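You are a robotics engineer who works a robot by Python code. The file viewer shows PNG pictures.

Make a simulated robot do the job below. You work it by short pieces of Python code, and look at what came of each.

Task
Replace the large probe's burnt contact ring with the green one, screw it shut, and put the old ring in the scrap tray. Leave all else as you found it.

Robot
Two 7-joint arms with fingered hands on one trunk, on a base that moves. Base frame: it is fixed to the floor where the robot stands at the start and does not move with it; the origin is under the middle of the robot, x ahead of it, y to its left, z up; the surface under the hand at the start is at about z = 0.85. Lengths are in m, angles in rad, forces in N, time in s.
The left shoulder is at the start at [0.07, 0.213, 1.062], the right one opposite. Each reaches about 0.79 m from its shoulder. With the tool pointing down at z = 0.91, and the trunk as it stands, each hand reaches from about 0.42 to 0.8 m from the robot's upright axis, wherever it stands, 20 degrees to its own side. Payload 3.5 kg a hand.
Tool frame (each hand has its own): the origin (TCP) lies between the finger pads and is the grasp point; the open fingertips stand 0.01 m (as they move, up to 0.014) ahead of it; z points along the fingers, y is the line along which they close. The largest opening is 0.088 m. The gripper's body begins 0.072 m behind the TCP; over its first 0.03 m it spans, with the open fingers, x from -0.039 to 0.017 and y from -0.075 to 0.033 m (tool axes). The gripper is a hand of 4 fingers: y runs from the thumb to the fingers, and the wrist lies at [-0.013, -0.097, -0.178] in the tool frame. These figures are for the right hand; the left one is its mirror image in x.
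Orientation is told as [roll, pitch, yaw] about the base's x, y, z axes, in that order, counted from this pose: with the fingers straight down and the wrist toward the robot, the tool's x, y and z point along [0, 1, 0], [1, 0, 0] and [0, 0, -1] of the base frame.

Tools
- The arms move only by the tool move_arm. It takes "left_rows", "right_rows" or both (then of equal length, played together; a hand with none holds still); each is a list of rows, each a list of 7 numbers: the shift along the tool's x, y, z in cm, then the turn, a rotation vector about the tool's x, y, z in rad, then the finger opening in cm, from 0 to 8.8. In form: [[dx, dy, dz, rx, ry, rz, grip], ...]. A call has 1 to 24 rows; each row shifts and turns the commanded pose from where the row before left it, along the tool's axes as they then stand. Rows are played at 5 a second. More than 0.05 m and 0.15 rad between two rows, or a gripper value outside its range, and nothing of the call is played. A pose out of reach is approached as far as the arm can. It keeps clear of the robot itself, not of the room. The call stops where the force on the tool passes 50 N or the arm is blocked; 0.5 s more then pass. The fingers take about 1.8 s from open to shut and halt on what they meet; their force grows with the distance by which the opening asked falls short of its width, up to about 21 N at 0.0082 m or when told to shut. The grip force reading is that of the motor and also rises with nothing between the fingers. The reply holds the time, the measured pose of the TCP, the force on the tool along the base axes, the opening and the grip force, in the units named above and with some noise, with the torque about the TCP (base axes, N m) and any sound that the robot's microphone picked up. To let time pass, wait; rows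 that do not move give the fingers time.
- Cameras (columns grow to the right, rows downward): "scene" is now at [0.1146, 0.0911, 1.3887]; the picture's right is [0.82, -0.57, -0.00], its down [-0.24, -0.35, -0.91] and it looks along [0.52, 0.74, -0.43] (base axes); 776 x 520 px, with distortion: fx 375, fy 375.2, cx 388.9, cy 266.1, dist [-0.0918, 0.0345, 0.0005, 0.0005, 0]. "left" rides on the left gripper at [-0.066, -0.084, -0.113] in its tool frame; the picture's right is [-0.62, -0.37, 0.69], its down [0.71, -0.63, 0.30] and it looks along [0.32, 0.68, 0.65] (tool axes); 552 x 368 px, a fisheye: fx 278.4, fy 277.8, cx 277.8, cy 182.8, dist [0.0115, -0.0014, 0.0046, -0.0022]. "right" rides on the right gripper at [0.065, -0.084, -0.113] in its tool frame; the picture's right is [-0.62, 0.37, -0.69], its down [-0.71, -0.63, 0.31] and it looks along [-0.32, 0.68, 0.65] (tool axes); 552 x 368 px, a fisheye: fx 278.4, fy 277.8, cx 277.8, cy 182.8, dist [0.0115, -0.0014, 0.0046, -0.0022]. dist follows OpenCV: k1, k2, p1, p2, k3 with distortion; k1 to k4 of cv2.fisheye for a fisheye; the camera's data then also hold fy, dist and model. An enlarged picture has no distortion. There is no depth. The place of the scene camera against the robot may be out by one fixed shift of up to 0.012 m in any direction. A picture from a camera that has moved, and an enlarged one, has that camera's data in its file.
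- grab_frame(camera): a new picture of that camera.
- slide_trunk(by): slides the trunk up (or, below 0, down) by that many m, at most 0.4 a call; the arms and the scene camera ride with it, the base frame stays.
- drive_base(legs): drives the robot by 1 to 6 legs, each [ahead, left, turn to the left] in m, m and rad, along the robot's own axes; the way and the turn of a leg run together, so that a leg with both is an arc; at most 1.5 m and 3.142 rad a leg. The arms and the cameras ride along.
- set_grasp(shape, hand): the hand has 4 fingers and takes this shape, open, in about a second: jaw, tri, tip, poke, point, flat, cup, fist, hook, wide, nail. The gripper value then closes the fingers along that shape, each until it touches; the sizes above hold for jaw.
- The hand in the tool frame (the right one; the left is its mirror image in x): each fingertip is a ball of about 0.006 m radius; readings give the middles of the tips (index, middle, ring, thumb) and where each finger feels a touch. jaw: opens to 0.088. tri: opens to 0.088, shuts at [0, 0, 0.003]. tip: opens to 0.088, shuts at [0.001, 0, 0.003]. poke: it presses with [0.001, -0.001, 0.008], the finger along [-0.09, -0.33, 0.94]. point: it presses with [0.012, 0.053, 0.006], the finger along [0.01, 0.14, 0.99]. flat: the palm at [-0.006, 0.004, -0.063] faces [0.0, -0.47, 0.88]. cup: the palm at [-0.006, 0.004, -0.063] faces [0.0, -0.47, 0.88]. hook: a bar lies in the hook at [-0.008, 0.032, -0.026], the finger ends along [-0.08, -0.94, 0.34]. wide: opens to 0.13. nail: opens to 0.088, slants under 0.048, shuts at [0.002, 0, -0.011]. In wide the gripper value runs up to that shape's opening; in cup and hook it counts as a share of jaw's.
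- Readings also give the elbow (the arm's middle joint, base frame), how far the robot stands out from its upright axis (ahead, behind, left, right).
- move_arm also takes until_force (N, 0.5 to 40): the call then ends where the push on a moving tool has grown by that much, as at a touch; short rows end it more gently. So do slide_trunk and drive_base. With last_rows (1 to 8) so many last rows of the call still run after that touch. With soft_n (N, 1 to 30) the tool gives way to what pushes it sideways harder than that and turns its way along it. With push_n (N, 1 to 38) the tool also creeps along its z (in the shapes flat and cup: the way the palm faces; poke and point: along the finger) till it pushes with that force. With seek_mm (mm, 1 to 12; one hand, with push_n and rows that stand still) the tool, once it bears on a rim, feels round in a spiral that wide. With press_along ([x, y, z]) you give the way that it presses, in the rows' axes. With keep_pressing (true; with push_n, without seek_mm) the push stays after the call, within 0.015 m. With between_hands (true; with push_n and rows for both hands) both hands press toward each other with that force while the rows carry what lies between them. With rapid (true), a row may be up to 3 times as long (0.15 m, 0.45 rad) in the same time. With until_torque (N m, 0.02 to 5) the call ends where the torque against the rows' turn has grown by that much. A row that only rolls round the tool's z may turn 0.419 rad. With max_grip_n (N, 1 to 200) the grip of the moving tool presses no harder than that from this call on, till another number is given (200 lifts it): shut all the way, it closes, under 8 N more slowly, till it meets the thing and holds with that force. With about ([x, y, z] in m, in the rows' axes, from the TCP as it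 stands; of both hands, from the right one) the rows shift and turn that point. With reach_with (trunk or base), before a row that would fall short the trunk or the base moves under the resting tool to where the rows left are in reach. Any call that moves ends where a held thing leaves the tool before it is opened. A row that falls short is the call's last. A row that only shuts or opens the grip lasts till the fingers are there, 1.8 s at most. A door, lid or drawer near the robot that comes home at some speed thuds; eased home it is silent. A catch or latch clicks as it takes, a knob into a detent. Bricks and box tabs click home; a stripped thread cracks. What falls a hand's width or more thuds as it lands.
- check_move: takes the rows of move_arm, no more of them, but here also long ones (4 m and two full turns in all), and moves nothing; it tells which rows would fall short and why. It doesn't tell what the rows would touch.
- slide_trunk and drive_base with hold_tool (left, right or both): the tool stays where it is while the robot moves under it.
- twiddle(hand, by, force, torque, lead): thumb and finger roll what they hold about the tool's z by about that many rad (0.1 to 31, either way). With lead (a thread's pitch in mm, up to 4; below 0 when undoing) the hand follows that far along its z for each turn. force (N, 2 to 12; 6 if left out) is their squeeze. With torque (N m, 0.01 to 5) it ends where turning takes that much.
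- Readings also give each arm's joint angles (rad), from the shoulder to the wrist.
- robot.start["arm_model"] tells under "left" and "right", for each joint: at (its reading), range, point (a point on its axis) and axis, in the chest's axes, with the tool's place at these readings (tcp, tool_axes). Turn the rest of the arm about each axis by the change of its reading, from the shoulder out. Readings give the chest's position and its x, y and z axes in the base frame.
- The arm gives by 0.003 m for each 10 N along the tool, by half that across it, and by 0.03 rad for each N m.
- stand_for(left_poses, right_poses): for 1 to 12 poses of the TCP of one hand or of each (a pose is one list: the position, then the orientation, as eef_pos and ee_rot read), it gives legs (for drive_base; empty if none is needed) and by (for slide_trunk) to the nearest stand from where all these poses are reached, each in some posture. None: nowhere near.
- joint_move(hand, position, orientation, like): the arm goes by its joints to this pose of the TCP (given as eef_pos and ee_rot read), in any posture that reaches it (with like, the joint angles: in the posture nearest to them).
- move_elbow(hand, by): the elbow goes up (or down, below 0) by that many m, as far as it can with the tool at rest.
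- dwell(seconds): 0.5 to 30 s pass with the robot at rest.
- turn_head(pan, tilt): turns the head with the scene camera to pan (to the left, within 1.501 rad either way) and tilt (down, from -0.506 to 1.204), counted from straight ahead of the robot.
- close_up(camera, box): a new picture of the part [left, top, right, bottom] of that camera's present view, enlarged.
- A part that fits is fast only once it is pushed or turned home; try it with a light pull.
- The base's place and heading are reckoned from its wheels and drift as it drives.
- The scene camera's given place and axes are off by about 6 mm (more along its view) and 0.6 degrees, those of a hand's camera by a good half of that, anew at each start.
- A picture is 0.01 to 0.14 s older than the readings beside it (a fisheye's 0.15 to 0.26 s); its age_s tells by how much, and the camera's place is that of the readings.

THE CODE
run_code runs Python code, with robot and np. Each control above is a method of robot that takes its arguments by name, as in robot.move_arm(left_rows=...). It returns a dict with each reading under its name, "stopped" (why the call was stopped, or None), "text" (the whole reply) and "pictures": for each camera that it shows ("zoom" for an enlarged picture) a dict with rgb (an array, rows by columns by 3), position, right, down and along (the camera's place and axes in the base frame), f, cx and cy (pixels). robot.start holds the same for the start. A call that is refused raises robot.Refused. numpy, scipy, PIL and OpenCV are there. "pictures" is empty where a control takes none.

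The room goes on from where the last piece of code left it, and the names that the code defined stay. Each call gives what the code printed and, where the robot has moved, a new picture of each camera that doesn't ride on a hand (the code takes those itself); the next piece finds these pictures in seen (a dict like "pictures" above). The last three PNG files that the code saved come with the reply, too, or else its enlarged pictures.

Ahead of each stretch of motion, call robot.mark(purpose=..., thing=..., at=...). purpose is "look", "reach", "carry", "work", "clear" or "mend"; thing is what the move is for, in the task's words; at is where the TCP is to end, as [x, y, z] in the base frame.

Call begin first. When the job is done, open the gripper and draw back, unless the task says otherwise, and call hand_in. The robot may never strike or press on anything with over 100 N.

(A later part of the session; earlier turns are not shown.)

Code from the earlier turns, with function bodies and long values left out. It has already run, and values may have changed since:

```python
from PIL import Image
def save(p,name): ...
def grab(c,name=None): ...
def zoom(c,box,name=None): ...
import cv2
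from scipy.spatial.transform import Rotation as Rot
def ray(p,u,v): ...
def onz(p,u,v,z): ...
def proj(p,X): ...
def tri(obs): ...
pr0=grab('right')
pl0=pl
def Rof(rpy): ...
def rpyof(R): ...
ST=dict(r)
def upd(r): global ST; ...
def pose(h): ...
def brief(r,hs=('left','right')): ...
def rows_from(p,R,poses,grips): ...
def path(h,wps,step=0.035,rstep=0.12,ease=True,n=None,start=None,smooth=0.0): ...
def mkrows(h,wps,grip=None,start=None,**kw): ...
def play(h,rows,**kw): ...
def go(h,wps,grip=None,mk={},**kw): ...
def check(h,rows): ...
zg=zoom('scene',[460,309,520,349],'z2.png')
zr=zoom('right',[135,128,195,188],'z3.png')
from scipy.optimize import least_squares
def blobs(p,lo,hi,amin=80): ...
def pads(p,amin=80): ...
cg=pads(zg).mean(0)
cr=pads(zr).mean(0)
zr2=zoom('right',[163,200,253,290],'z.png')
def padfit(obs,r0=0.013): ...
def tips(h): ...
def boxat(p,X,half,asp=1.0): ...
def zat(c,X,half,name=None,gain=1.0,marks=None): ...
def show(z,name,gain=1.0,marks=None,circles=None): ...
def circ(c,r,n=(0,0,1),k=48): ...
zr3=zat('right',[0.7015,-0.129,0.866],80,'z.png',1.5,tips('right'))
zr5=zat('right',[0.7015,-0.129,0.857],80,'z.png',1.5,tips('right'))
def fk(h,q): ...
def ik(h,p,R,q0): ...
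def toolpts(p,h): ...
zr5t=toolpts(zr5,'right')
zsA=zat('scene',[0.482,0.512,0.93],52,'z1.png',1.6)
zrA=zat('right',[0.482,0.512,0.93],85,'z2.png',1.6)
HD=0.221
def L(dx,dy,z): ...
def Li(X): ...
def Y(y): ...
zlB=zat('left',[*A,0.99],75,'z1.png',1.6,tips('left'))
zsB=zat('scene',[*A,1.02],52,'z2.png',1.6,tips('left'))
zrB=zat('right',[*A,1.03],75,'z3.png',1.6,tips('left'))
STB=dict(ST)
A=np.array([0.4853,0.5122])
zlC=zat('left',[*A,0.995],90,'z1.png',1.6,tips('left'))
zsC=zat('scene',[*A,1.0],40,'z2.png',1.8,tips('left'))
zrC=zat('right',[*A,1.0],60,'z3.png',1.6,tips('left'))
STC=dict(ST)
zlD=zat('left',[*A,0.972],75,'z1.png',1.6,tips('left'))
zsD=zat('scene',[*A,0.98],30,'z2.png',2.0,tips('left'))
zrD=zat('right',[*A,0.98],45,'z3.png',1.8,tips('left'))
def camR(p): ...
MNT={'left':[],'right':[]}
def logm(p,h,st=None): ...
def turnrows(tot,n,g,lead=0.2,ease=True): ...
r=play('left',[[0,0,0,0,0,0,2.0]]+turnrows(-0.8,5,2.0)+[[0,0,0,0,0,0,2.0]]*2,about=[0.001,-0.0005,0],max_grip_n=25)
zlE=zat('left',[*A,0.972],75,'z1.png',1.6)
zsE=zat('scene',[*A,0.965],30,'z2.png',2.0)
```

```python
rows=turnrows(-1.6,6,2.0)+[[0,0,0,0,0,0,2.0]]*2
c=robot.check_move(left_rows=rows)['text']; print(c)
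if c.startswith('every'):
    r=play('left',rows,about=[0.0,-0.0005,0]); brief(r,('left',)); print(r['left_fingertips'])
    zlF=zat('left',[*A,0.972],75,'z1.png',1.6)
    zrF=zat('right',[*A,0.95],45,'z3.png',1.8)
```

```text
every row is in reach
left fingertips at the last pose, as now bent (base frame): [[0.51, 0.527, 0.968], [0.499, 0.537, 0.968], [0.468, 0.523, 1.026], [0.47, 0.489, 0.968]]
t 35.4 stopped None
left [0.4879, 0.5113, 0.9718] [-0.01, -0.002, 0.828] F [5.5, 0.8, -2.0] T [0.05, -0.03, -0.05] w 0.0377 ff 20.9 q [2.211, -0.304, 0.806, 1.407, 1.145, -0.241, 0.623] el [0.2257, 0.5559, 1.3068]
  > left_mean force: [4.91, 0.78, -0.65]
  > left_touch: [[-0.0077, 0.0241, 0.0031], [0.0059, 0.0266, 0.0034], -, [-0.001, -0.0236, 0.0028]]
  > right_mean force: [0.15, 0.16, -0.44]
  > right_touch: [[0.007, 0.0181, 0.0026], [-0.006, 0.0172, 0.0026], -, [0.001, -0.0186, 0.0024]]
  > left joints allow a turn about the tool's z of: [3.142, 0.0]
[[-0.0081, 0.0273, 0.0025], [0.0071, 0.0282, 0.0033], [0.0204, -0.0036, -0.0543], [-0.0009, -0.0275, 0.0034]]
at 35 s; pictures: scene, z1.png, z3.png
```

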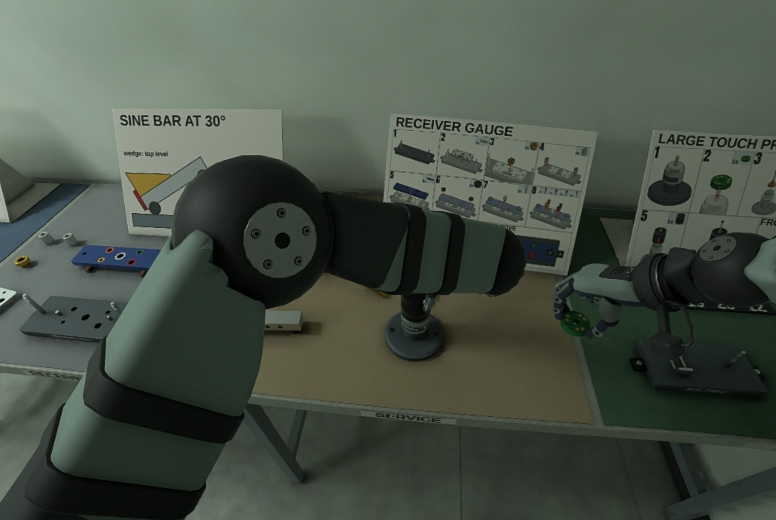

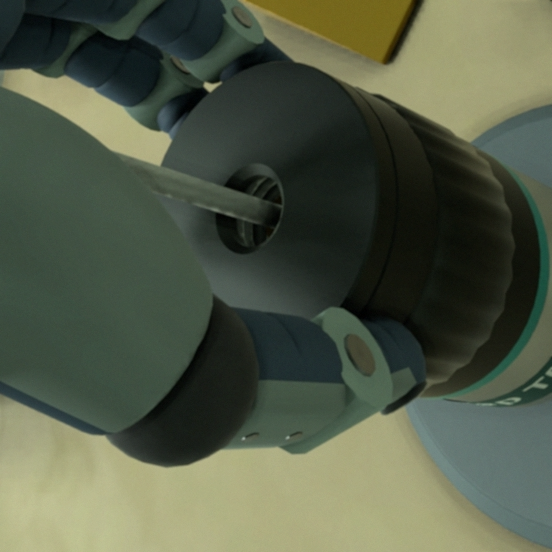

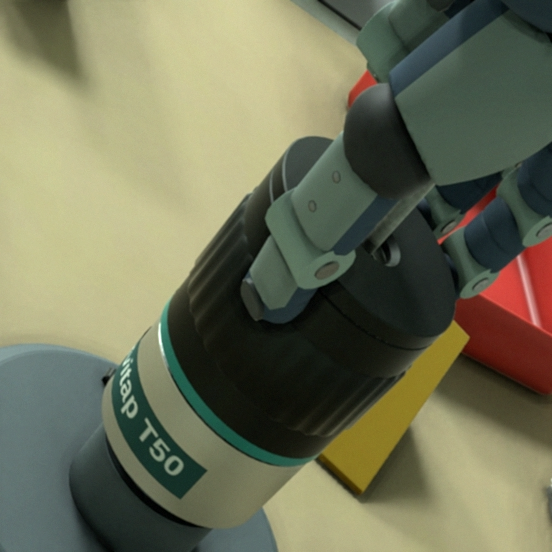

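```python
def corr(p,e):
    """apply mount error e=(dx,dy,dz in camera axes, rotvec in camera axes)"""
    Rc=camR(p); q=dict(p); q['position']=np.array(p['position'])+Rc@e[:3]
    Rn=Rc@Rot.from_rotvec(e[3:]).as_matrix(); q['right'],q['down'],q['along']=Rn.T
    return q
def rres(p,u,v,X):
    o,d=ray(p,u,v); w=X-o; w=w-d*(w@d); return w
OBS=[ # cam,pic,u,v,point name,sigma(mm)
('left',zlB,282.5,258,'top',1),('left',zlB,174.5,227,'ball',1),('left',zlC,371,272,'top',1),('left',zlD,255,246,'top',1),('left',zlE,245,235,'top',1),('left',zlF,250,207,'top1',1),
('scene',zsA,403.5,79.5,'ball',1),('scene',zsA,398,162,'top',1),('scene',zsB,386,263,'ball',1),('scene',zsB,380.5,346.5,'top',1),('scene',zsD,394,263,'top',1),('scene',zsE,399,210,'top',1),('scene',zsE,407.5,69,'ball',1),
('right',zrA,447.5,126,'ball',1),('right',zrA,384.5,196.5,'top',1),('right',zrB,256,95,'ball',1),('right',zrB,181,180,'top',1)]
ringz=0.860
RING=[('right',zr,*cr),('right',zr2,*pads(zr2).mean(0)),('right',zr3,*pads(zr3).mean(0)),('scene',zg,*cg)]
c5=pads(zr5).mean(0)
def bund(x):
    E={'left':x[0:6],'right':x[6:12],'scene':x[12:18]}
    ax=x[18:20]; P={'top':np.r_[ax,x[20]],'top1':np.r_[ax,x[20]+0.0007],'ball':np.r_[ax,x[21]]}
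    res=[rres(corr(p,E[c]),u,v,P[n])*1000/s for c,p,u,v,n,s in OBS]
    G=np.r_[x[22:24],ringz]
    res+=[rres(corr(p,E[c]),u,v,G)*1000/1.2 for c,p,u,v in RING]
    res.append(rres(corr(zr5t,E['right']),*c5,np.array([0.0005,0.0006,-0.0005]))*1000/1.0)
    for c in E:
        s=(4,0.007) if c=='scene' else (2.2,0.004)
        res.append(E[c][:3]*1000/s[0]); res.append(E[c][3:]/s[1])
    return np.concatenate(res)
x0=np.r_[np.zeros(18),A,0.98,1.02,0.70,-0.128]
s=least_squares(bund,x0,x_scale=0.001); xb=s.x
print(xb[:18].reshape(3,6)*1000,xb[18:],np.abs(s.fun).max()); print(np.sqrt(np.diag(np.linalg.inv(s.jac.T@s.jac)))[18:22])
print(np.linalg.norm(s.fun[:3*len(OBS)].reshape(-1,3),axis=1))
```

```text
[[-2.6481  2.985   0.0369 -0.6339 -1.4206 -0.5257]
 [ 0.8635  0.6034  0.9912  0.8395 -0.727  -1.6688]
 [-1.3852 -3.4655 -2.0852 -1.5399 -1.1435  8.8088]] [ 0.4876  0.5142  0.9783  1.019   0.7007 -0.1285] 1.401682686969219
[0.0006 0.0007 0.0014 0.0014]
[0.7998 0.6744 1.9269 0.6352 1.097  0.4539 0.4246 0.3354 0.3017 0.6652 0.6929 0.5292 0.0999 0.4819 0.9074 0.3411 0.4487]
at 35 s; pictures: none, as the robot has not moved
```

```python
A=np.array([0.4885,0.513])
ECAL={'left':xb[0:6],'right':xb[6:12],'scene':xb[12:18]}
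def yawof(h): return ST[h+'_ee_rot'][2]-HD
def swing(h,y1,z,gopen,gshut,n=7):
    p,R=pose(h); y0=yawof(h); tgt=np.r_[A,z]
    w=np.ones(n); w[0]=.6;w[-1]=.6; ss=np.cumsum(w)/w.sum()
    R1=Y(y1); tilt=Rot.from_matrix(Y(y0)@R.T).as_rotvec()
    ps=[(p+(tgt-p)*s, Y(y0+(y1-y0)*s)) for s in ss]
    # keep the commanded tilt: rows are pure rolls about the tool's z
    rows=rows_from(p,Y(y0),ps,[gopen]*n)
    return [[0,0,0,0,0,0,gopen]]+rows+[[0,0,0,0,0,0,gshut]]
rows=swing('left',-1.8,0.9715,6.2,2.0); print(np.array(rows))
print(robot.check_move(left_rows=rows)['text'])
r=play('left',rows); brief(r,('left',)); print(r['left_fingertips'])
zlG=zat('left',[*A,0.972],75,'z1.png',1.6)
zsG=zat('scene',[*A,0.965],30,'z2.png',2.0)
```

```text
[[ 0.      0.      0.      0.      0.      0.      6.2   ]
 [ 0.0069  0.016   0.0029  0.      0.      0.2329  6.2   ]
 [ 0.0173  0.0234  0.0048  0.      0.      0.3882  6.2   ]
 [ 0.0248  0.0151  0.0048  0.      0.      0.3882  6.2   ]
 [ 0.0287  0.0046  0.0048  0.      0.      0.3882  6.2   ]
 [ 0.0283 -0.0066  0.0048  0.      0.      0.3882  6.2   ]
 [ 0.0237 -0.0169  0.0048  0.      0.      0.3882  6.2   ]
 [ 0.0093 -0.0147  0.0029  0.      0.      0.2329  6.2   ]
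 [ 0.      0.      0.      0.      0.      0.      2.    ]]
every row is in reach
left fingertips at the last pose, as now bent (base frame): [[0.478, 0.487, 0.968], [0.494, 0.486, 0.968], [0.508, 0.518, 1.026], [0.487, 0.542, 0.968]]
t 40.5 stopped None
left [0.4869, 0.5137, 0.9699] [0.001, -0.001, -1.584] F [-0.2, -0.5, 0.3] T [0.05, 0.04, 0.03] w 0.04 ff 21.3 q [2.046, 0.101, 0.531, 1.176, -0.239, -0.958, -1.426] el [0.2397, 0.6864, 1.2726]
  > left_touch: [[-0.0074, 0.0248, 0.0026], [0.0076, 0.0252, 0.0025], -, [0.0003, -0.0242, 0.003]]
  > right_touch: [[0.0068, 0.0174, 0.0027], [-0.0052, 0.017, 0.0024], -, [0.0006, -0.0179, 0.002]]
  > left joints allow a turn about the tool's z of: [0.698, -2.443]
[[-0.0074, 0.0284, 0.0033], [0.007, 0.0293, 0.0038], [0.0213, -0.0057, -0.0511], [-0.0001, -0.0282, 0.0026]]
at 40 s; pictures: scene, z1.png, z2.png
```

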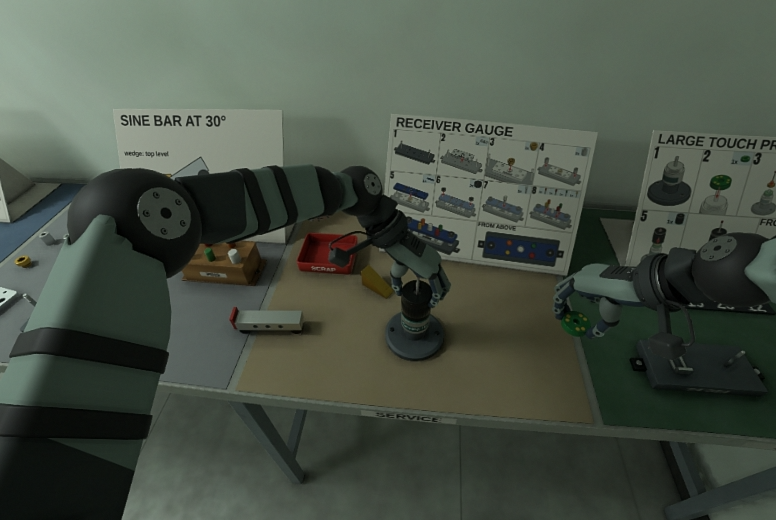

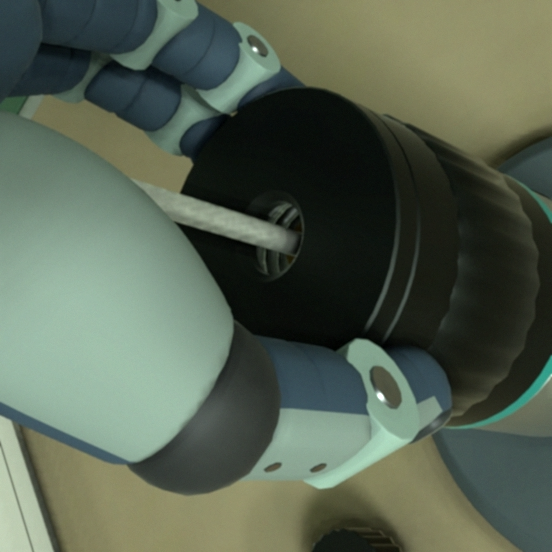

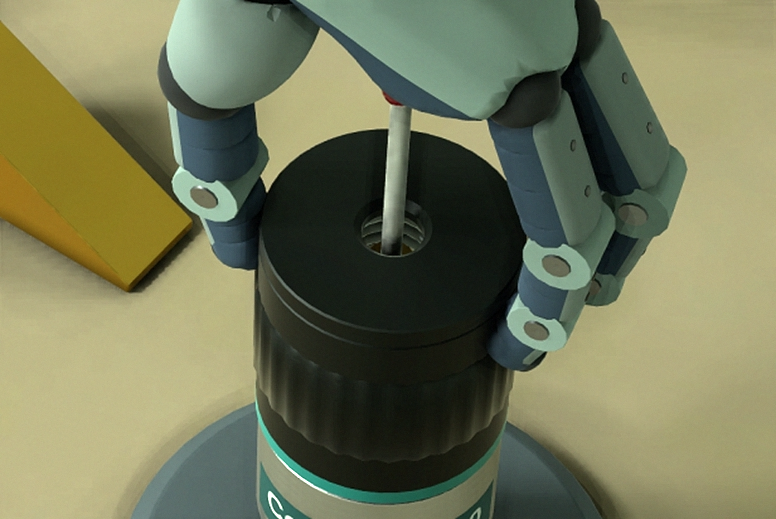

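```python
rows=turnrows(-2.4,7,2.0,lead=0)+[[0,0,0,0,0,0,2.0]]
r=play('left',rows,push_n=2.5,press_along=[0,0,-1]); brief(r,('left',)); print(r['left_fingertips'])
zrH=zat('right',[*A,0.95],45,'z3.png',1.8)
```

```text
t 42.4 stopped None
left [0.4879, 0.5125, 0.9721] [-0.008, -0.001, 0.815] F [0.8, -2.3, -2.3] T [0.0, 0.0, -0.02] w 0.0384 ff 21.2 q [2.248, -0.319, 0.754, 1.433, 1.073, -0.272, 0.649] el [0.2216, 0.5528, 1.316]
  > left_touch: [[-0.0069, 0.0242, 0.0032], [0.0069, 0.0255, 0.003], -, [-0.0018, -0.0253, 0.0024]]
  > right_touch: [[0.0077, 0.0181, 0.0031], [-0.0058, 0.018, 0.0027], -, [0.0007, -0.0183, 0.0018]]
  > left joints allow a turn about the tool's z of: [3.142, 0.0]
[[-0.0078, 0.0271, 0.003], [0.0077, 0.0282, 0.0031], [0.0201, -0.0038, -0.0551], [-0.0005, -0.0279, 0.0025]]
at 42 s; pictures: scene, z3.png
```

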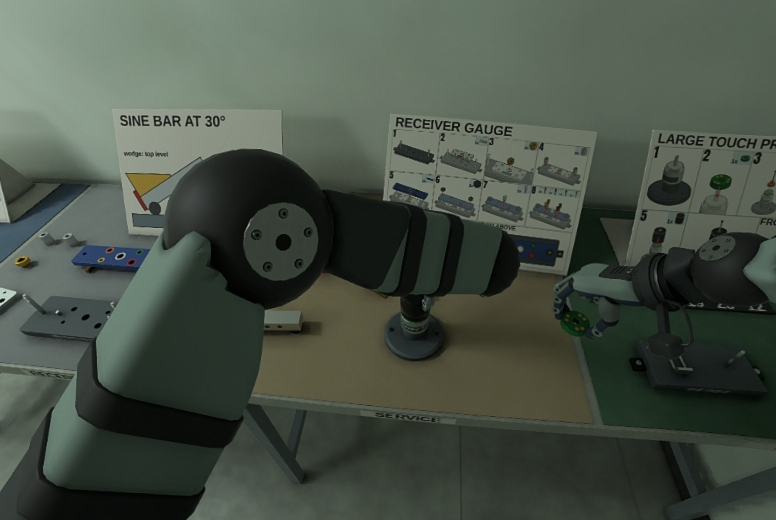

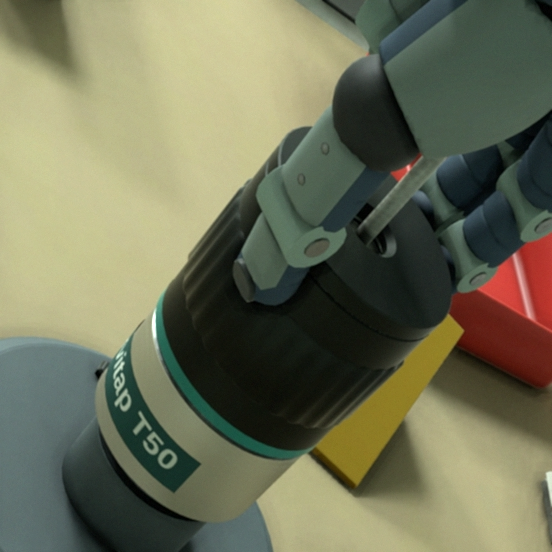

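```python
def swing2(h,dyaw,gopen,gshut,shift=(0,0,0),n=7):
    y0=yawof(h); p,R=pose(h)
    w=np.ones(n); w[0]=.6;w[-1]=.6; ss=np.cumsum(w)/w.sum()
    ps=[(p+np.array(shift)*s, Y(y0+dyaw*s)) for s in ss]
    return [[0,0,0,0,0,0,gopen]]+rows_from(p,Y(y0),ps,[gopen]*n)+[[0,0,0,0,0,0,gshut]]
r=play('left',swing2('left',-2.4,6.0,2.0,(0,0,-0.0005))); brief(r,('left',))
zsH=zat('scene',[*A,0.965],30,'z2.png',2.0)
r=play('left',rows,push_n=2.5,press_along=[0,0,-1]); brief(r,('left',)); print(r['left_fingertips'])
zrI=zat('right',[*A,0.95],45,'z3.png',1.8)
```

```text
t 47.7 stopped None
left [0.4866, 0.515, 0.9734] [0.005, -0.002, -1.585] F [0.3, -1.6, 0.9] T [0.04, 0.0, -0.01] w 0.0401 ff 21.2 q [2.054, 0.101, 0.527, 1.18, -0.244, -0.962, -1.419] el [0.2395, 0.6868, 1.2724]
  > left_touch: [[-0.0071, 0.0249, 0.0036], [0.0072, 0.027, 0.003], -, [0.0, -0.0249, 0.0035]]
  > right_touch: [[0.0063, 0.0177, 0.0034], [-0.0059, 0.0181, 0.0027], -, [0.0016, -0.0181, 0.0019]]
  > left joints allow a turn about the tool's z of: [0.698, -2.443]
t 49.6 stopped None
left [0.4873, 0.5124, 0.9743] [-0.008, 0.004, 0.821] F [2.4, -3.5, -0.7] T [0.01, 0.0, -0.05] w 0.0388 ff 21.2 q [2.257, -0.321, 0.749, 1.428, 1.066, -0.291, 0.646] el [0.218, 0.5549, 1.3132]
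  > left_touch: [[-0.0066, 0.0238, 0.0035], [0.0074, 0.0246, 0.0038], -, [-0.0016, -0.0246, 0.0027]]
  > right_touch: [[0.0064, 0.018, 0.0024], [-0.0063, 0.0189, 0.003], -, [0.0011, -0.0176, 0.0017]]
  > left joints allow a turn about the tool's z of: [3.142, 0.0]
[[-0.0082, 0.0272, 0.0023], [0.0069, 0.028, 0.0031], [0.022, -0.004, -0.055], [-0.0021, -0.0281, 0.003]]
at 50 s; pictures: scene, z2.png, z3.png
```

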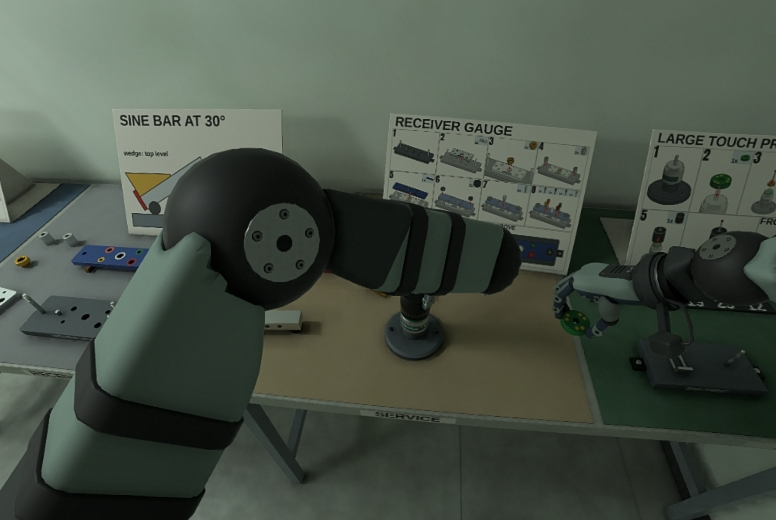

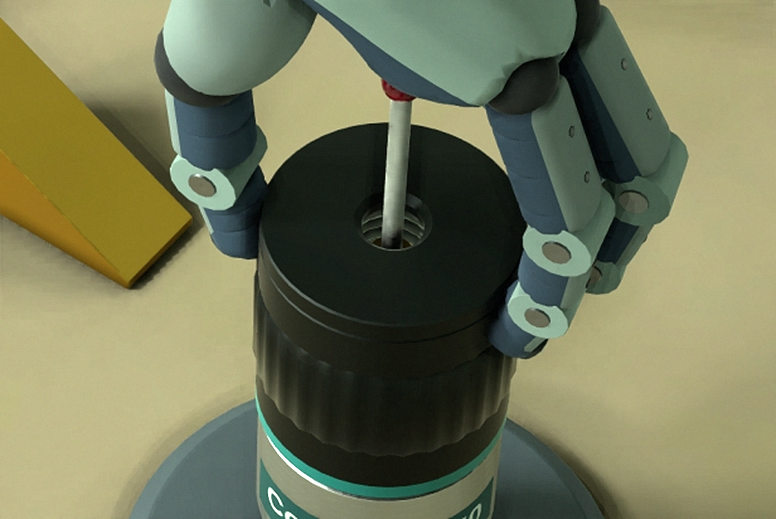

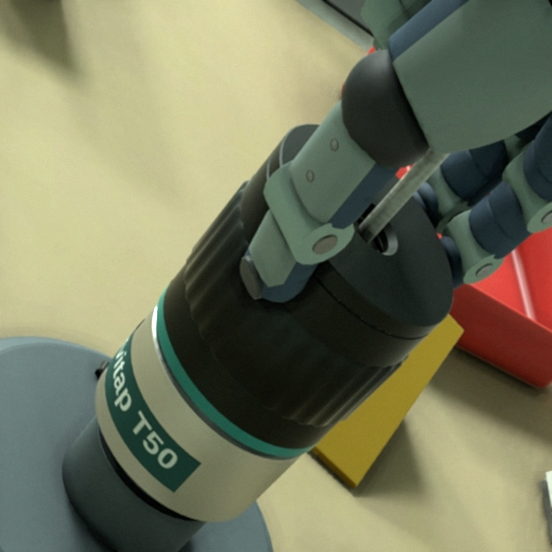

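```python
r=play('left',swing2('left',-2.4,6.0,2.0,(0.0005,-0.0008,-0.001))); brief(r,('left',))
zsI=zat('scene',[*A,0.965],30,'z2.png',2.0)
rows=turnrows(-2.4,7,2.0,lead=0)+[[0,0,0,0,0,0,2.0]]*2
r=play('left',rows,push_n=3,press_along=[0,0,-1]); brief(r,('left',)); print(r['left_fingertips'])
zrJ=zat('right',[*A,0.95],45,'z3.png',1.8)
```

```text
t 53.7 stopped None
left [0.4875, 0.514, 0.9739] [0.006, -0.006, -1.588] F [0.0, -0.1, -0.3] T [0.06, 0.03, 0.03] w 0.0413 ff 21.6 q [2.053, 0.098, 0.52, 1.173, -0.267, -0.963, -1.405] el [0.2416, 0.6905, 1.2701]
  > left_touch: [[-0.0068, 0.0253, 0.0031], [0.0069, 0.0239, 0.0027], -, [0.0001, -0.0251, 0.0026]]
  > right_touch: [[0.0068, 0.0181, 0.0032], [-0.006, 0.0178, 0.0031], -, [0.0013, -0.0183, 0.0022]]
  > left joints allow a turn about the tool's z of: [0.698, -2.269]
t 55.7 stopped None
left [0.4891, 0.5122, 0.9739] [-0.007, 0.0, 0.815] F [0.3, -2.1, -3.0] T [-0.05, -0.02, -0.06] w 0.0391 ff 21.1 q [2.267, -0.333, 0.735, 1.426, 1.054, -0.304, 0.651] el [0.2187, 0.5504, 1.3136]
  > left_mean force: [0.56, -1.18, -2.68]
  > left_touch: [[-0.0075, 0.0233, 0.0027], [0.0056, 0.0241, 0.0027], -, [0.0008, -0.025, 0.0033]]
  > right_mean force: [0.13, 0.01, -0.62]
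  > right_touch: [[0.0073, 0.0179, 0.0024], [-0.0056, 0.0183, 0.0027], -, [0.0014, -0.0175, 0.0021]]
  > left joints allow a turn about the tool's z of: [3.142, 0.0]
[[-0.0082, 0.0271, 0.0036], [0.0069, 0.028, 0.0031], [0.0206, -0.0035, -0.0544], [-0.0007, -0.0291, 0.0031]]
at 56 s; pictures: scene, z2.png, z3.png
```

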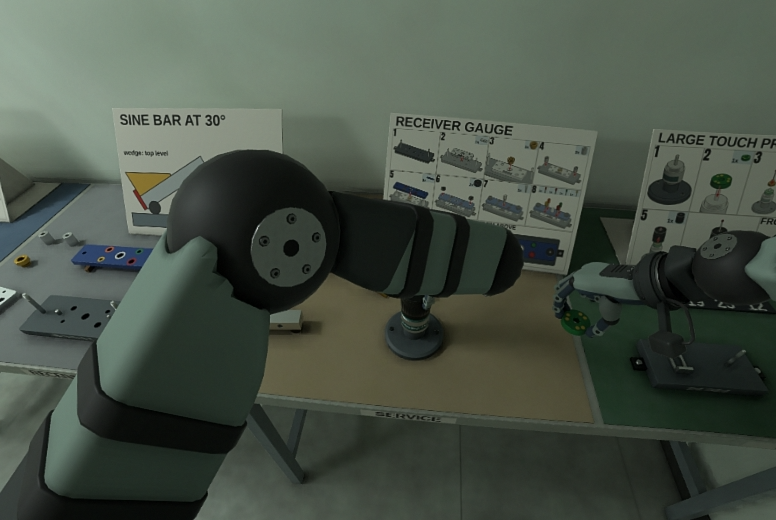

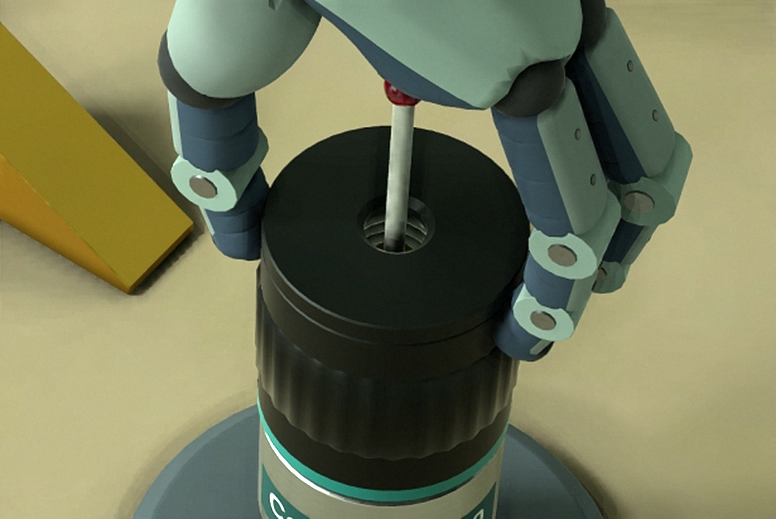

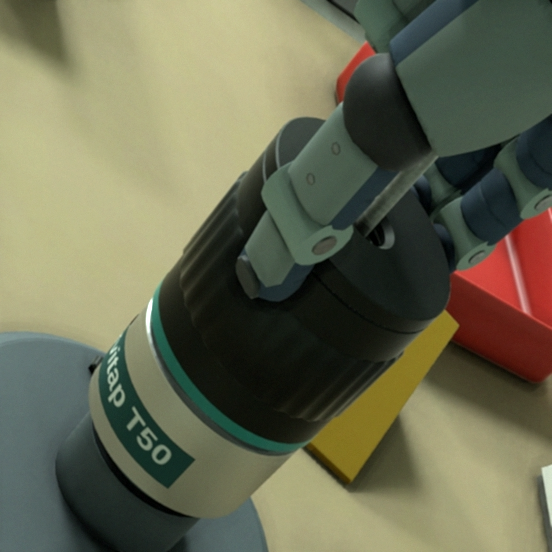

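```python
r=play('left',swing2('left',-2.4,6.0,2.0,(0.0,-0.0002,-0.001))); brief(r,('left',))
zsJ=zat('scene',[*A,0.965],30,'z2.png',2.0)
r=play('left',rows,push_n=3,press_along=[0,0,-1]); brief(r,('left',)); print(r['left_fingertips'])
zrK=zat('right',[*A,0.95],45,'z3.png',1.8)
```

```text
t 59.8 stopped None
left [0.4872, 0.5134, 0.9746] [0.002, 0.0, -1.586] F [-0.2, -0.3, -0.7] T [0.0, 0.01, 0.05] w 0.0408 ff 20.9 q [2.056, 0.091, 0.506, 1.169, -0.286, -0.965, -1.388] el [0.24, 0.6864, 1.2756]
  > left_touch: [[-0.0076, 0.0254, 0.0032], [0.0074, 0.0251, 0.0028], -, [-0.0007, -0.0249, 0.0023]]
  > right_touch: [[0.0063, 0.018, 0.0031], [-0.0061, 0.0182, 0.0032], -, [0.0009, -0.0185, 0.002]]
  > left joints allow a turn about the tool's z of: [0.698, -2.269]
t 62.0 stopped None
left [0.4885, 0.513, 0.9757] [-0.011, -0.001, 0.819] F [0.6, -2.1, -2.9] T [-0.05, 0.0, 0.01] w 0.0388 ff 21.1 q [2.257, -0.319, 0.763, 1.422, 1.087, -0.284, 0.637] el [0.2214, 0.5543, 1.3115]
  > left_mean force: [0.91, -2.57, -2.4]
  > left_touch: [[-0.0064, 0.0239, 0.0035], [0.0073, 0.0246, 0.0027], -, [-0.0001, -0.0249, 0.0024]]
  > right_mean force: [0.03, -0.29, -0.31]
  > right_touch: [[0.0069, 0.0186, 0.0026], [-0.0056, 0.0175, 0.0034], -, [0.0006, -0.0181, 0.0016]]
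  > left joints allow a turn about the tool's z of: [3.142, 0.0]
[[-0.0083, 0.0269, 0.0036], [0.0069, 0.028, 0.0031], [0.0217, -0.0038, -0.0561], [-0.0001, -0.0282, 0.002]]
at 62 s; pictures: scene, z2.png, z3.png
```

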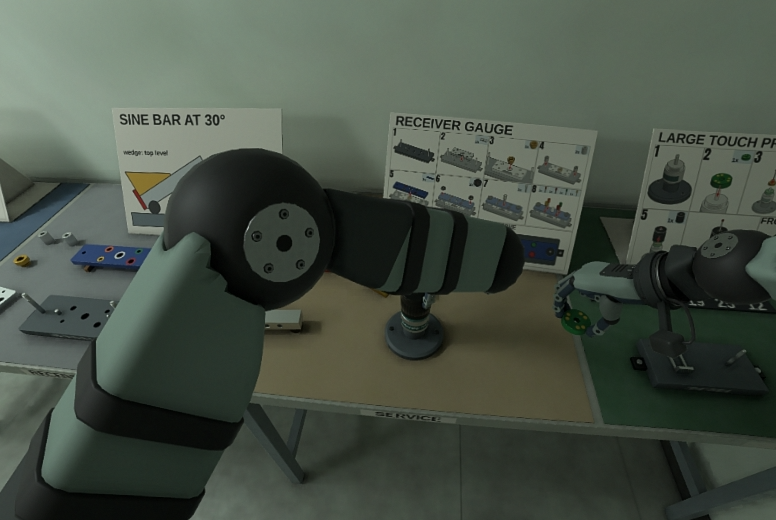

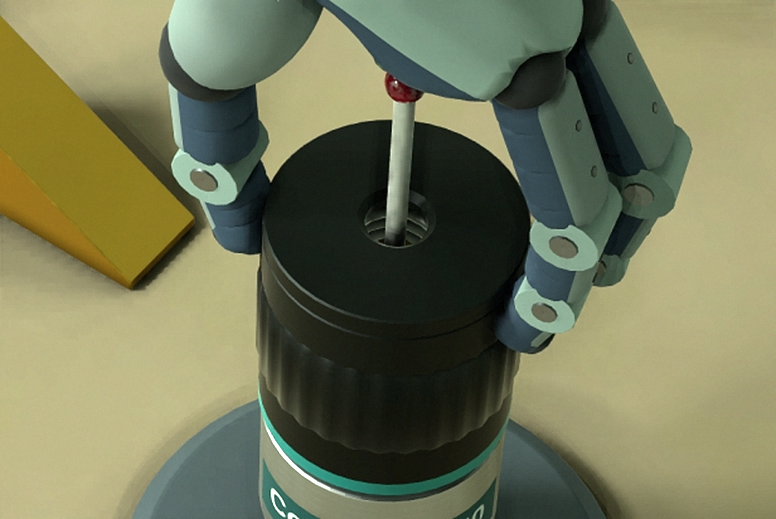

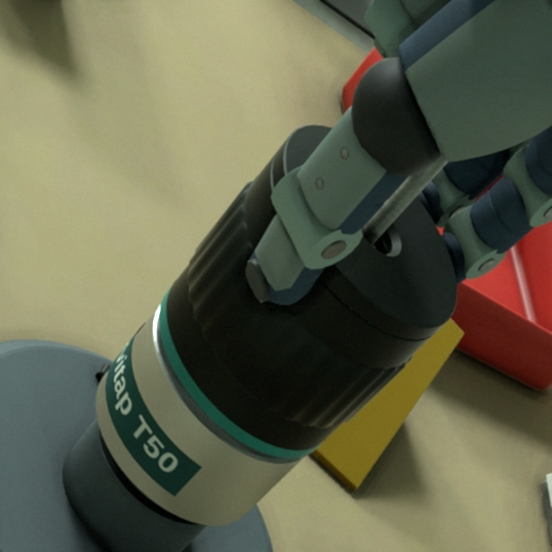

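```python
def match(a,b,box,pad=25):
    x0,y0,x1,y1=box
    T=a['rgb'][y0:y1,x0:x1].astype(np.float32); S=b['rgb'][max(0,y0-pad):y1+pad,max(0,x0-pad):x1+pad].astype(np.float32)
    m=cv2.matchTemplate(S,T,cv2.TM_CCOEFF_NORMED); _,v,_,(x,y)=cv2.minMaxLoc(m)
    def sub(a,b,c): return 0.5*(a-c)/(a-2*b+c)
    dx=sub(*m[y,x-1:x+2]) if 0<x<m.shape[1]-1 else 0; dy=sub(*m[y-1:y+2,x]) if 0<y<m.shape[0]-1 else 0
    return np.array([x+dx+max(0,x0-pad)-x0,y+dy+max(0,y0-pad)-y0]),v
ims=[]
for z in (zrF,zrH,zrI,zrJ,zrK):
    d,v=match(zrF,z,(120,430,200,490)); 
    M=np.float32([[1,0,-d[0]],[0,1,-d[1]]]); im=cv2.warpAffine(z['rgb'],M,(552,552))
    ims.append(cv2.resize(im[330:490,150:310],None,fx=2.4,fy=2.4,interpolation=cv2.INTER_CUBIC))
    g=im[...,1].astype(float)-im[...,0]
    # green band position along the axis direction
    ts=np.arange(-25,25,0.25); c=np.array([225,420.]); dirn=np.array([0.62,-0.78])
    from scipy.ndimage import map_coordinates,gaussian_filter
    pr=map_coordinates(gaussian_filter(g,1),[c[1]+ts*dirn[1],c[0]+ts*dirn[0]],order=1); w=np.clip(pr-pr.max()*0.5,0,None)
    print(d,v,(w*ts).sum()/w.sum())
Image.fromarray(np.clip(np.hstack(ims)*2.0,0,255).astype(np.uint8)).save('z1.png')
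print(zrK['f']/np.linalg.norm(np.r_[A,0.93]-zrK['position'])/1000)
```

```text
[ 0.0013 -0.0011] 1.0 -8.728641177093934
[-6.1763 -6.4206] 0.9837816953659058 -6.484139171719016
[-6.3455 -6.9146] 0.9909451007843018 -4.662829458928976
[-12.5596 -11.1956] 0.985718309879303 -2.5804658451576423
[-5.7608 -3.3024] 0.9930126070976257 -1.280205204867342
3.4214900961549555
at 62 s; pictures: z1.png
```

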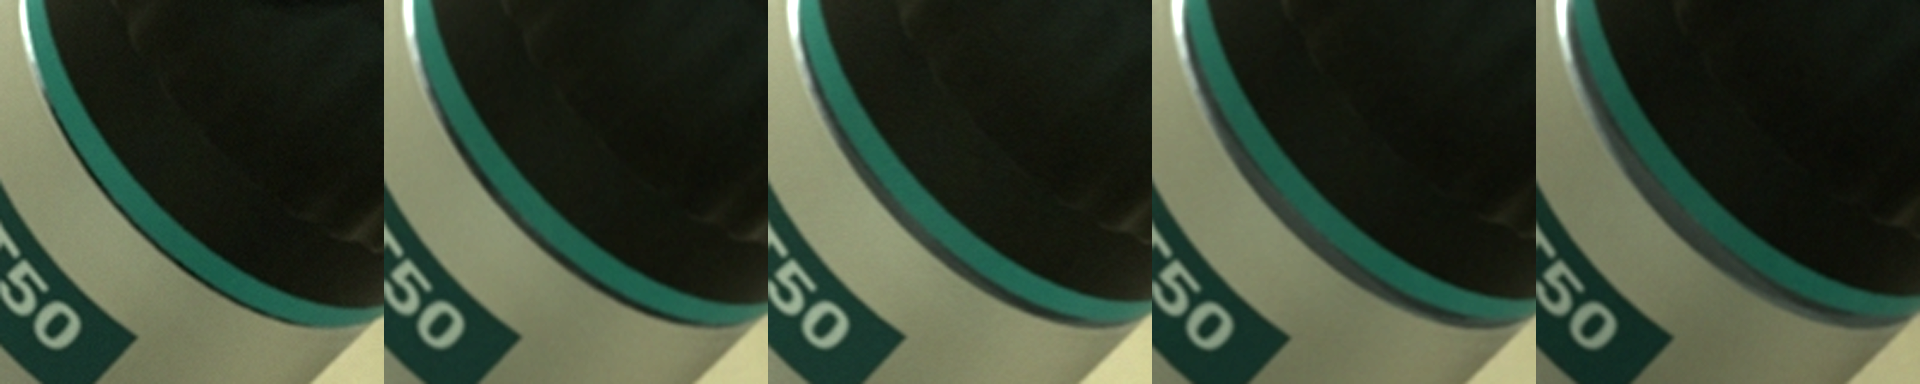

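```python
r=play('left',[[0,0,-0.1,0,0,0,2.0]]*5,until_force=4); brief(r,('left',))
zrL=zat('right',[*A,0.95],45,'z3.png',1.8)
```

```text
t 63.4 stopped stopped in row 4 (left hand): the force on the tool changed by as much as was asked; the commanded pose now lies on the row's line, as far along as the tool got
left [0.4882, 0.5132, 0.9756] [-0.007, -0.003, 0.813] F [0.6, -1.9, -2.1] T [0.02, -0.01, -0.02] w 0.0389 ff 21.2 q [2.224, -0.297, 0.808, 1.405, 1.145, -0.248, 0.599] el [0.2231, 0.5582, 1.3099]
  > left_touch: [[-0.0058, 0.025, 0.0031], [0.0065, 0.0248, 0.0024], -, [-0.0017, -0.0252, 0.0019]]
  > right_touch: [[0.0071, 0.018, 0.0034], [-0.0053, 0.0176, 0.0023], -, [-0.0001, -0.0181, 0.0019]]
  > left joints allow a turn about the tool's z of: [3.142, 0.0]
  > stopped in row 4 (left hand): the force on the tool changed by as much as was asked; the commanded pose now lies on the row's line, as far along as the tool got
at 63 s; pictures: scene, z3.png
```

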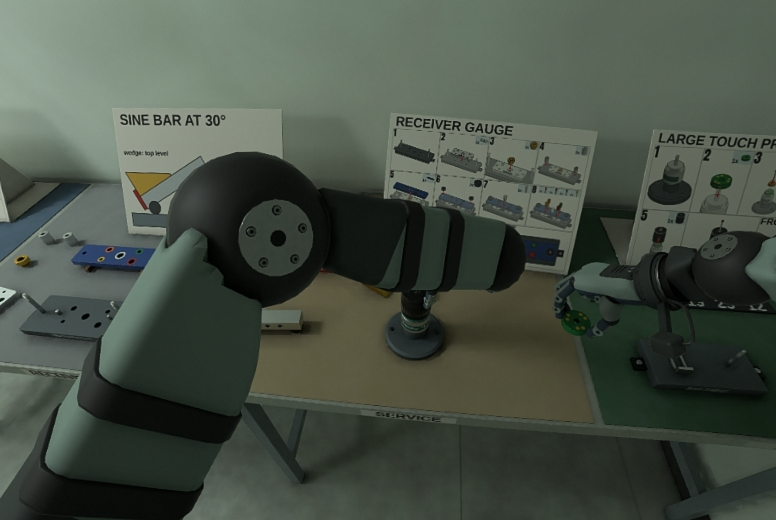

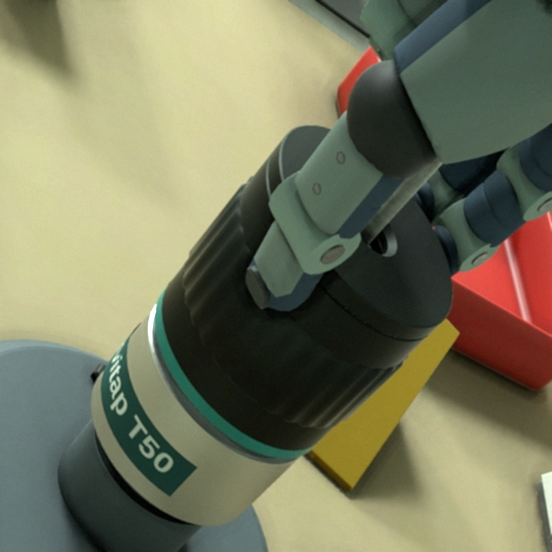

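```python
def capgap(z):
    d,v=match(zrF,z,(120,430,200,490))
    M=np.float32([[1,0,-d[0]],[0,1,-d[1]]]); im=cv2.warpAffine(z['rgb'],M,(552,552))
    g=im[...,1].astype(float)-im[...,0]; ts=np.arange(-25,40,0.25); out=[]
    for c in ([225,420.],[200,390.],[255,442.]):
        pr=map_coordinates(gaussian_filter(g,1),[c[1]+ts*dirn[1],c[0]+ts*dirn[0]],order=1); w=np.clip(pr-pr.max()*0.5,0,None); out.append((w*ts).sum()/w.sum())
    return np.round(out,1),round(v,2)
r=play('left',swing2('left',-2.4,6.0,2.0,(0.0,-0.0003,-0.0005))); brief(r,('left',))
zsK=zat('scene',[*A,0.965],30,'z2.png',2.0)
r=play('left',rows,push_n=3.5,press_along=[0,0,-1]); brief(r,('left',)); print(r['left_fingertips'])
zrM=zat('right',[*A,0.95],45,'z3.png',1.8)
for z in (zrF,zrH,zrI,zrJ,zrK,zrL,zrM): print(capgap(z))
```

```text
t 67.7 stopped None
left [0.488, 0.5135, 0.9754] [0.002, -0.002, -1.586] F [1.0, -1.3, 0.1] T [0.0, 0.03, 0.02] w 0.0397 ff 20.8 q [2.056, 0.105, 0.545, 1.178, -0.22, -0.969, -1.431] el [0.2408, 0.6908, 1.272]
  > left_touch: [[-0.0069, 0.0252, 0.0034], [0.0075, 0.0246, 0.0034], -, [-0.0003, -0.0255, 0.002]]
  > right_touch: [[0.0072, 0.018, 0.0032], [-0.0056, 0.018, 0.0025], -, [0.0003, -0.018, 0.0015]]
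  > left joints allow a turn about the tool's z of: [0.698, -2.443]
t 69.7 stopped None
left [0.4875, 0.5128, 0.9769] [-0.003, 0.002, 0.815] F [0.2, -2.3, -3.3] T [-0.02, -0.01, -0.04] w 0.0386 ff 20.9 q [2.258, -0.321, 0.757, 1.421, 1.084, -0.293, 0.63] el [0.2205, 0.5549, 1.3152]
  > left_mean force: [-0.5, -0.16, -2.17]
  > left_touch: [[-0.0066, 0.025, 0.0032], [0.0072, 0.0242, 0.003], -, [-0.0009, -0.0251, 0.002]]
  > right_mean force: [0.02, 0.12, -0.16]
  > right_touch: [[0.0067, 0.0181, 0.0037], [-0.0055, 0.0182, 0.0035], -, [0.0011, -0.0176, 0.0019]]
  > left joints allow a turn about the tool's z of: [3.142, 0.0]
[[-0.0063, 0.0278, 0.0038], [0.0073, 0.0267, 0.0024], [0.0213, -0.0041, -0.0548], [-0.0014, -0.0279, 0.0029]]
(array([ -8.7, -10.7,  -8.4]), 1.0)
(array([-6.5, -8.5, -6.2]), 0.98)
(array([-4.7, -6.4, -4.4]), 0.99)
(array([-2.6, -4.4, -2.8]), 0.99)
(array([-1.3, -3.1, -1.4]), 0.99)
(array([-1. , -2.5, -0.9]), 0.99)
(array([ 0.9, -1. ,  0.8]), 0.99)
at 70 s; pictures: scene, z2.png, z3.png
```

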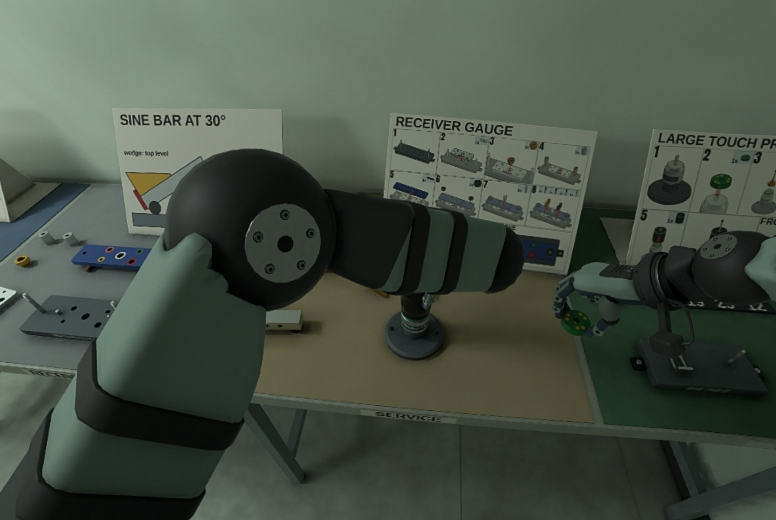

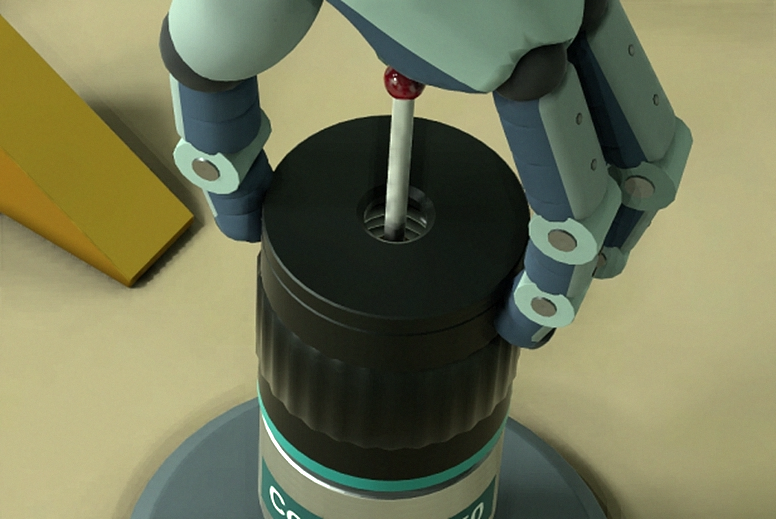

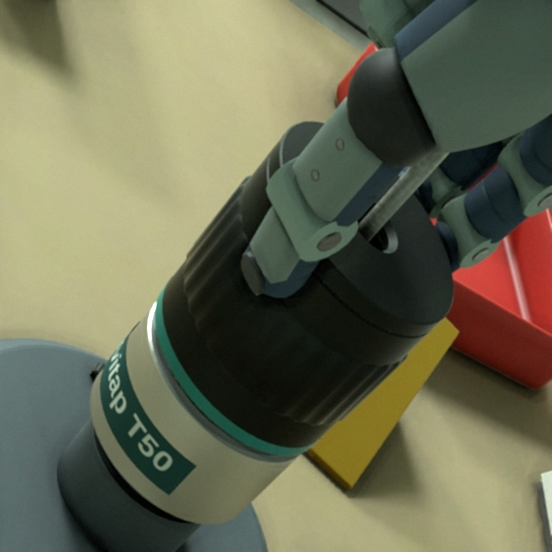

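```python
tot=14.4; prev=capgap(zrM)[0].mean()
for k in range(3):
    r=play('left',swing2('left',-2.4,6.0,2.0,(0.0,0,-0.0005))); z0=r['left_eef_pos'][2]; print(r['left_eef_pos'],r['left_force'],r['stopped'])
    r=play('left',rows,push_n=3.5,press_along=[0,0,-1]); tot+=2.4; brief(r,('left',))
    zrN=zat('right',[*A,0.95],45,'z3.png',1.8); g=capgap(zrN); print(tot,g)
    if r['stopped'] or r['left_eef_pos'][2]-z0>0.004 or not (1.2<g[0].mean()-prev<3): break
    prev=g[0].mean()
```

```text
[0.4879, 0.513, 0.9771] [0.1, -0.5, -1.0] None
t 76.2 stopped None
left [0.487, 0.5133, 0.9785] [-0.003, 0.0, 0.817] F [1.1, -0.6, -1.7] T [0.03, -0.01, -0.03] w 0.039 ff 20.6 q [2.258, -0.319, 0.761, 1.422, 1.087, -0.291, 0.63] el [0.2189, 0.5546, 1.3193]
  > left_mean force: [0.99, -1.37, -1.94]
  > left_touch: [[-0.0068, 0.0247, 0.0038], [0.0068, 0.0244, 0.0027], -, [-0.0009, -0.0254, 0.0017]]
  > right_mean force: [0.23, 0.11, -0.58]
  > right_touch: [[0.0074, 0.018, 0.0029], [-0.0061, 0.0181, 0.003], -, [0.0006, -0.0176, 0.0025]]
  > left joints allow a turn about the tool's z of: [3.142, 0.0]
16.8 (array([2.5, 1.1, 2.4]), 0.99)
[0.4874, 0.5128, 0.9796] [1.0, -0.3, -0.5] None
t 82.5 stopped None
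left [0.4868, 0.515, 0.9827] [-0.004, -0.002, 0.816] F [-0.1, 0.3, -1.6] T [0.02, 0.01, 0.0] w 0.0385 ff 21.2 q [2.286, -0.333, 0.733, 1.431, 1.051, -0.321, 0.646] el [0.2152, 0.5494, 1.3223]
  > left_mean force: [0.01, 0.23, -0.89]
  > left_touch: [[-0.0071, 0.0242, 0.003], [0.0061, 0.0247, 0.0036], -, [-0.0021, -0.0249, 0.0025]]
  > right_mean force: [-0.02, -0.24, -0.14]
  > right_touch: [[0.0071, 0.0177, 0.0032], [-0.0062, 0.019, 0.0029], -, [0.0006, -0.018, 0.0028]]
  > left joints allow a turn about the tool's z of: [3.142, 0.0]
19.2 (array([11.8, 10.1, 11.8]), 0.99)
at 82 s; pictures: scene, z3.png
```

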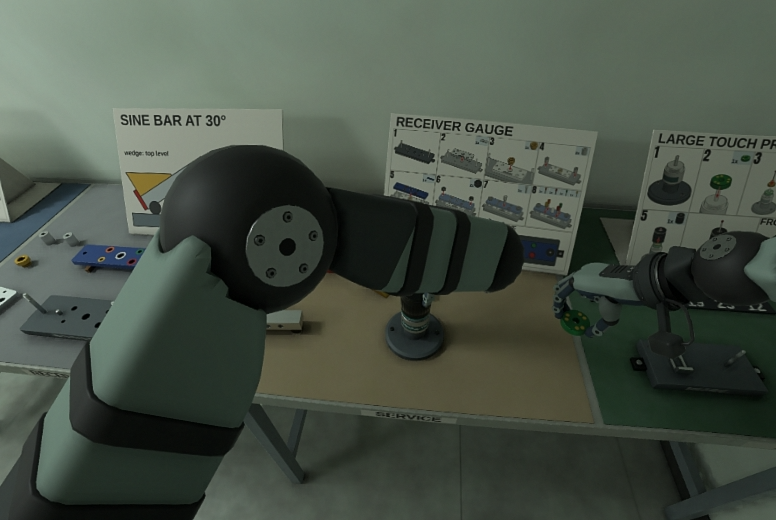

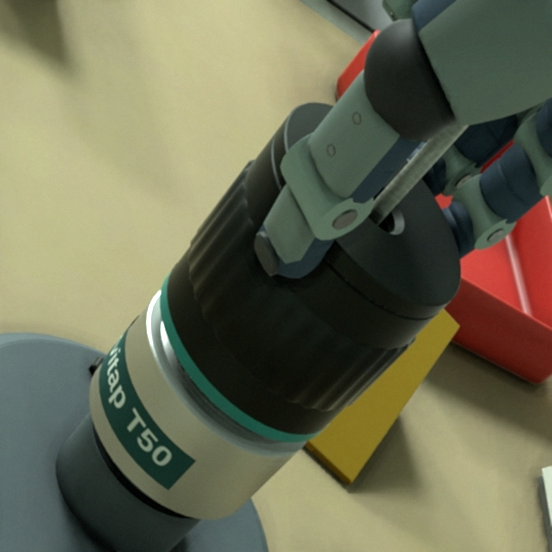

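```python
CAP=L(-0.038,0.155,0.899)
robot.mark(purpose="carry",thing="probe cap",at=list(map(float,CAP)))
rows=[[0,0,-0.4,0,0,0,2.0]]+[[0,0,-0.5,0,0,0,2.0]]*9
r=play('left',rows,until_force=3); brief(r,('left',))
zrO=zat('right',[*A,0.98],60,'z3.png',1.8)
```

```text
t 85.1 stopped None
left [0.487, 0.5131, 1.0324] [-0.002, -0.002, 0.815] F [0.3, -0.9, -0.8] T [-0.02, 0.02, 0.0] w 0.0385 ff 21.0 q [2.353, -0.291, 0.812, 1.388, 1.147, -0.377, 0.534] el [0.2021, 0.5569, 1.3395]
  > left_touch: [[-0.0063, 0.0242, 0.0034], [0.0066, 0.025, 0.004], -, [-0.0005, -0.0246, 0.003]]
  > right_touch: [[0.0073, 0.0178, 0.0033], [-0.0057, 0.0181, 0.0031], -, [0.0017, -0.018, 0.001]]
  > left joints allow a turn about the tool's z of: [3.142, 0.0]
at 85 s; pictures: scene, z3.png
```

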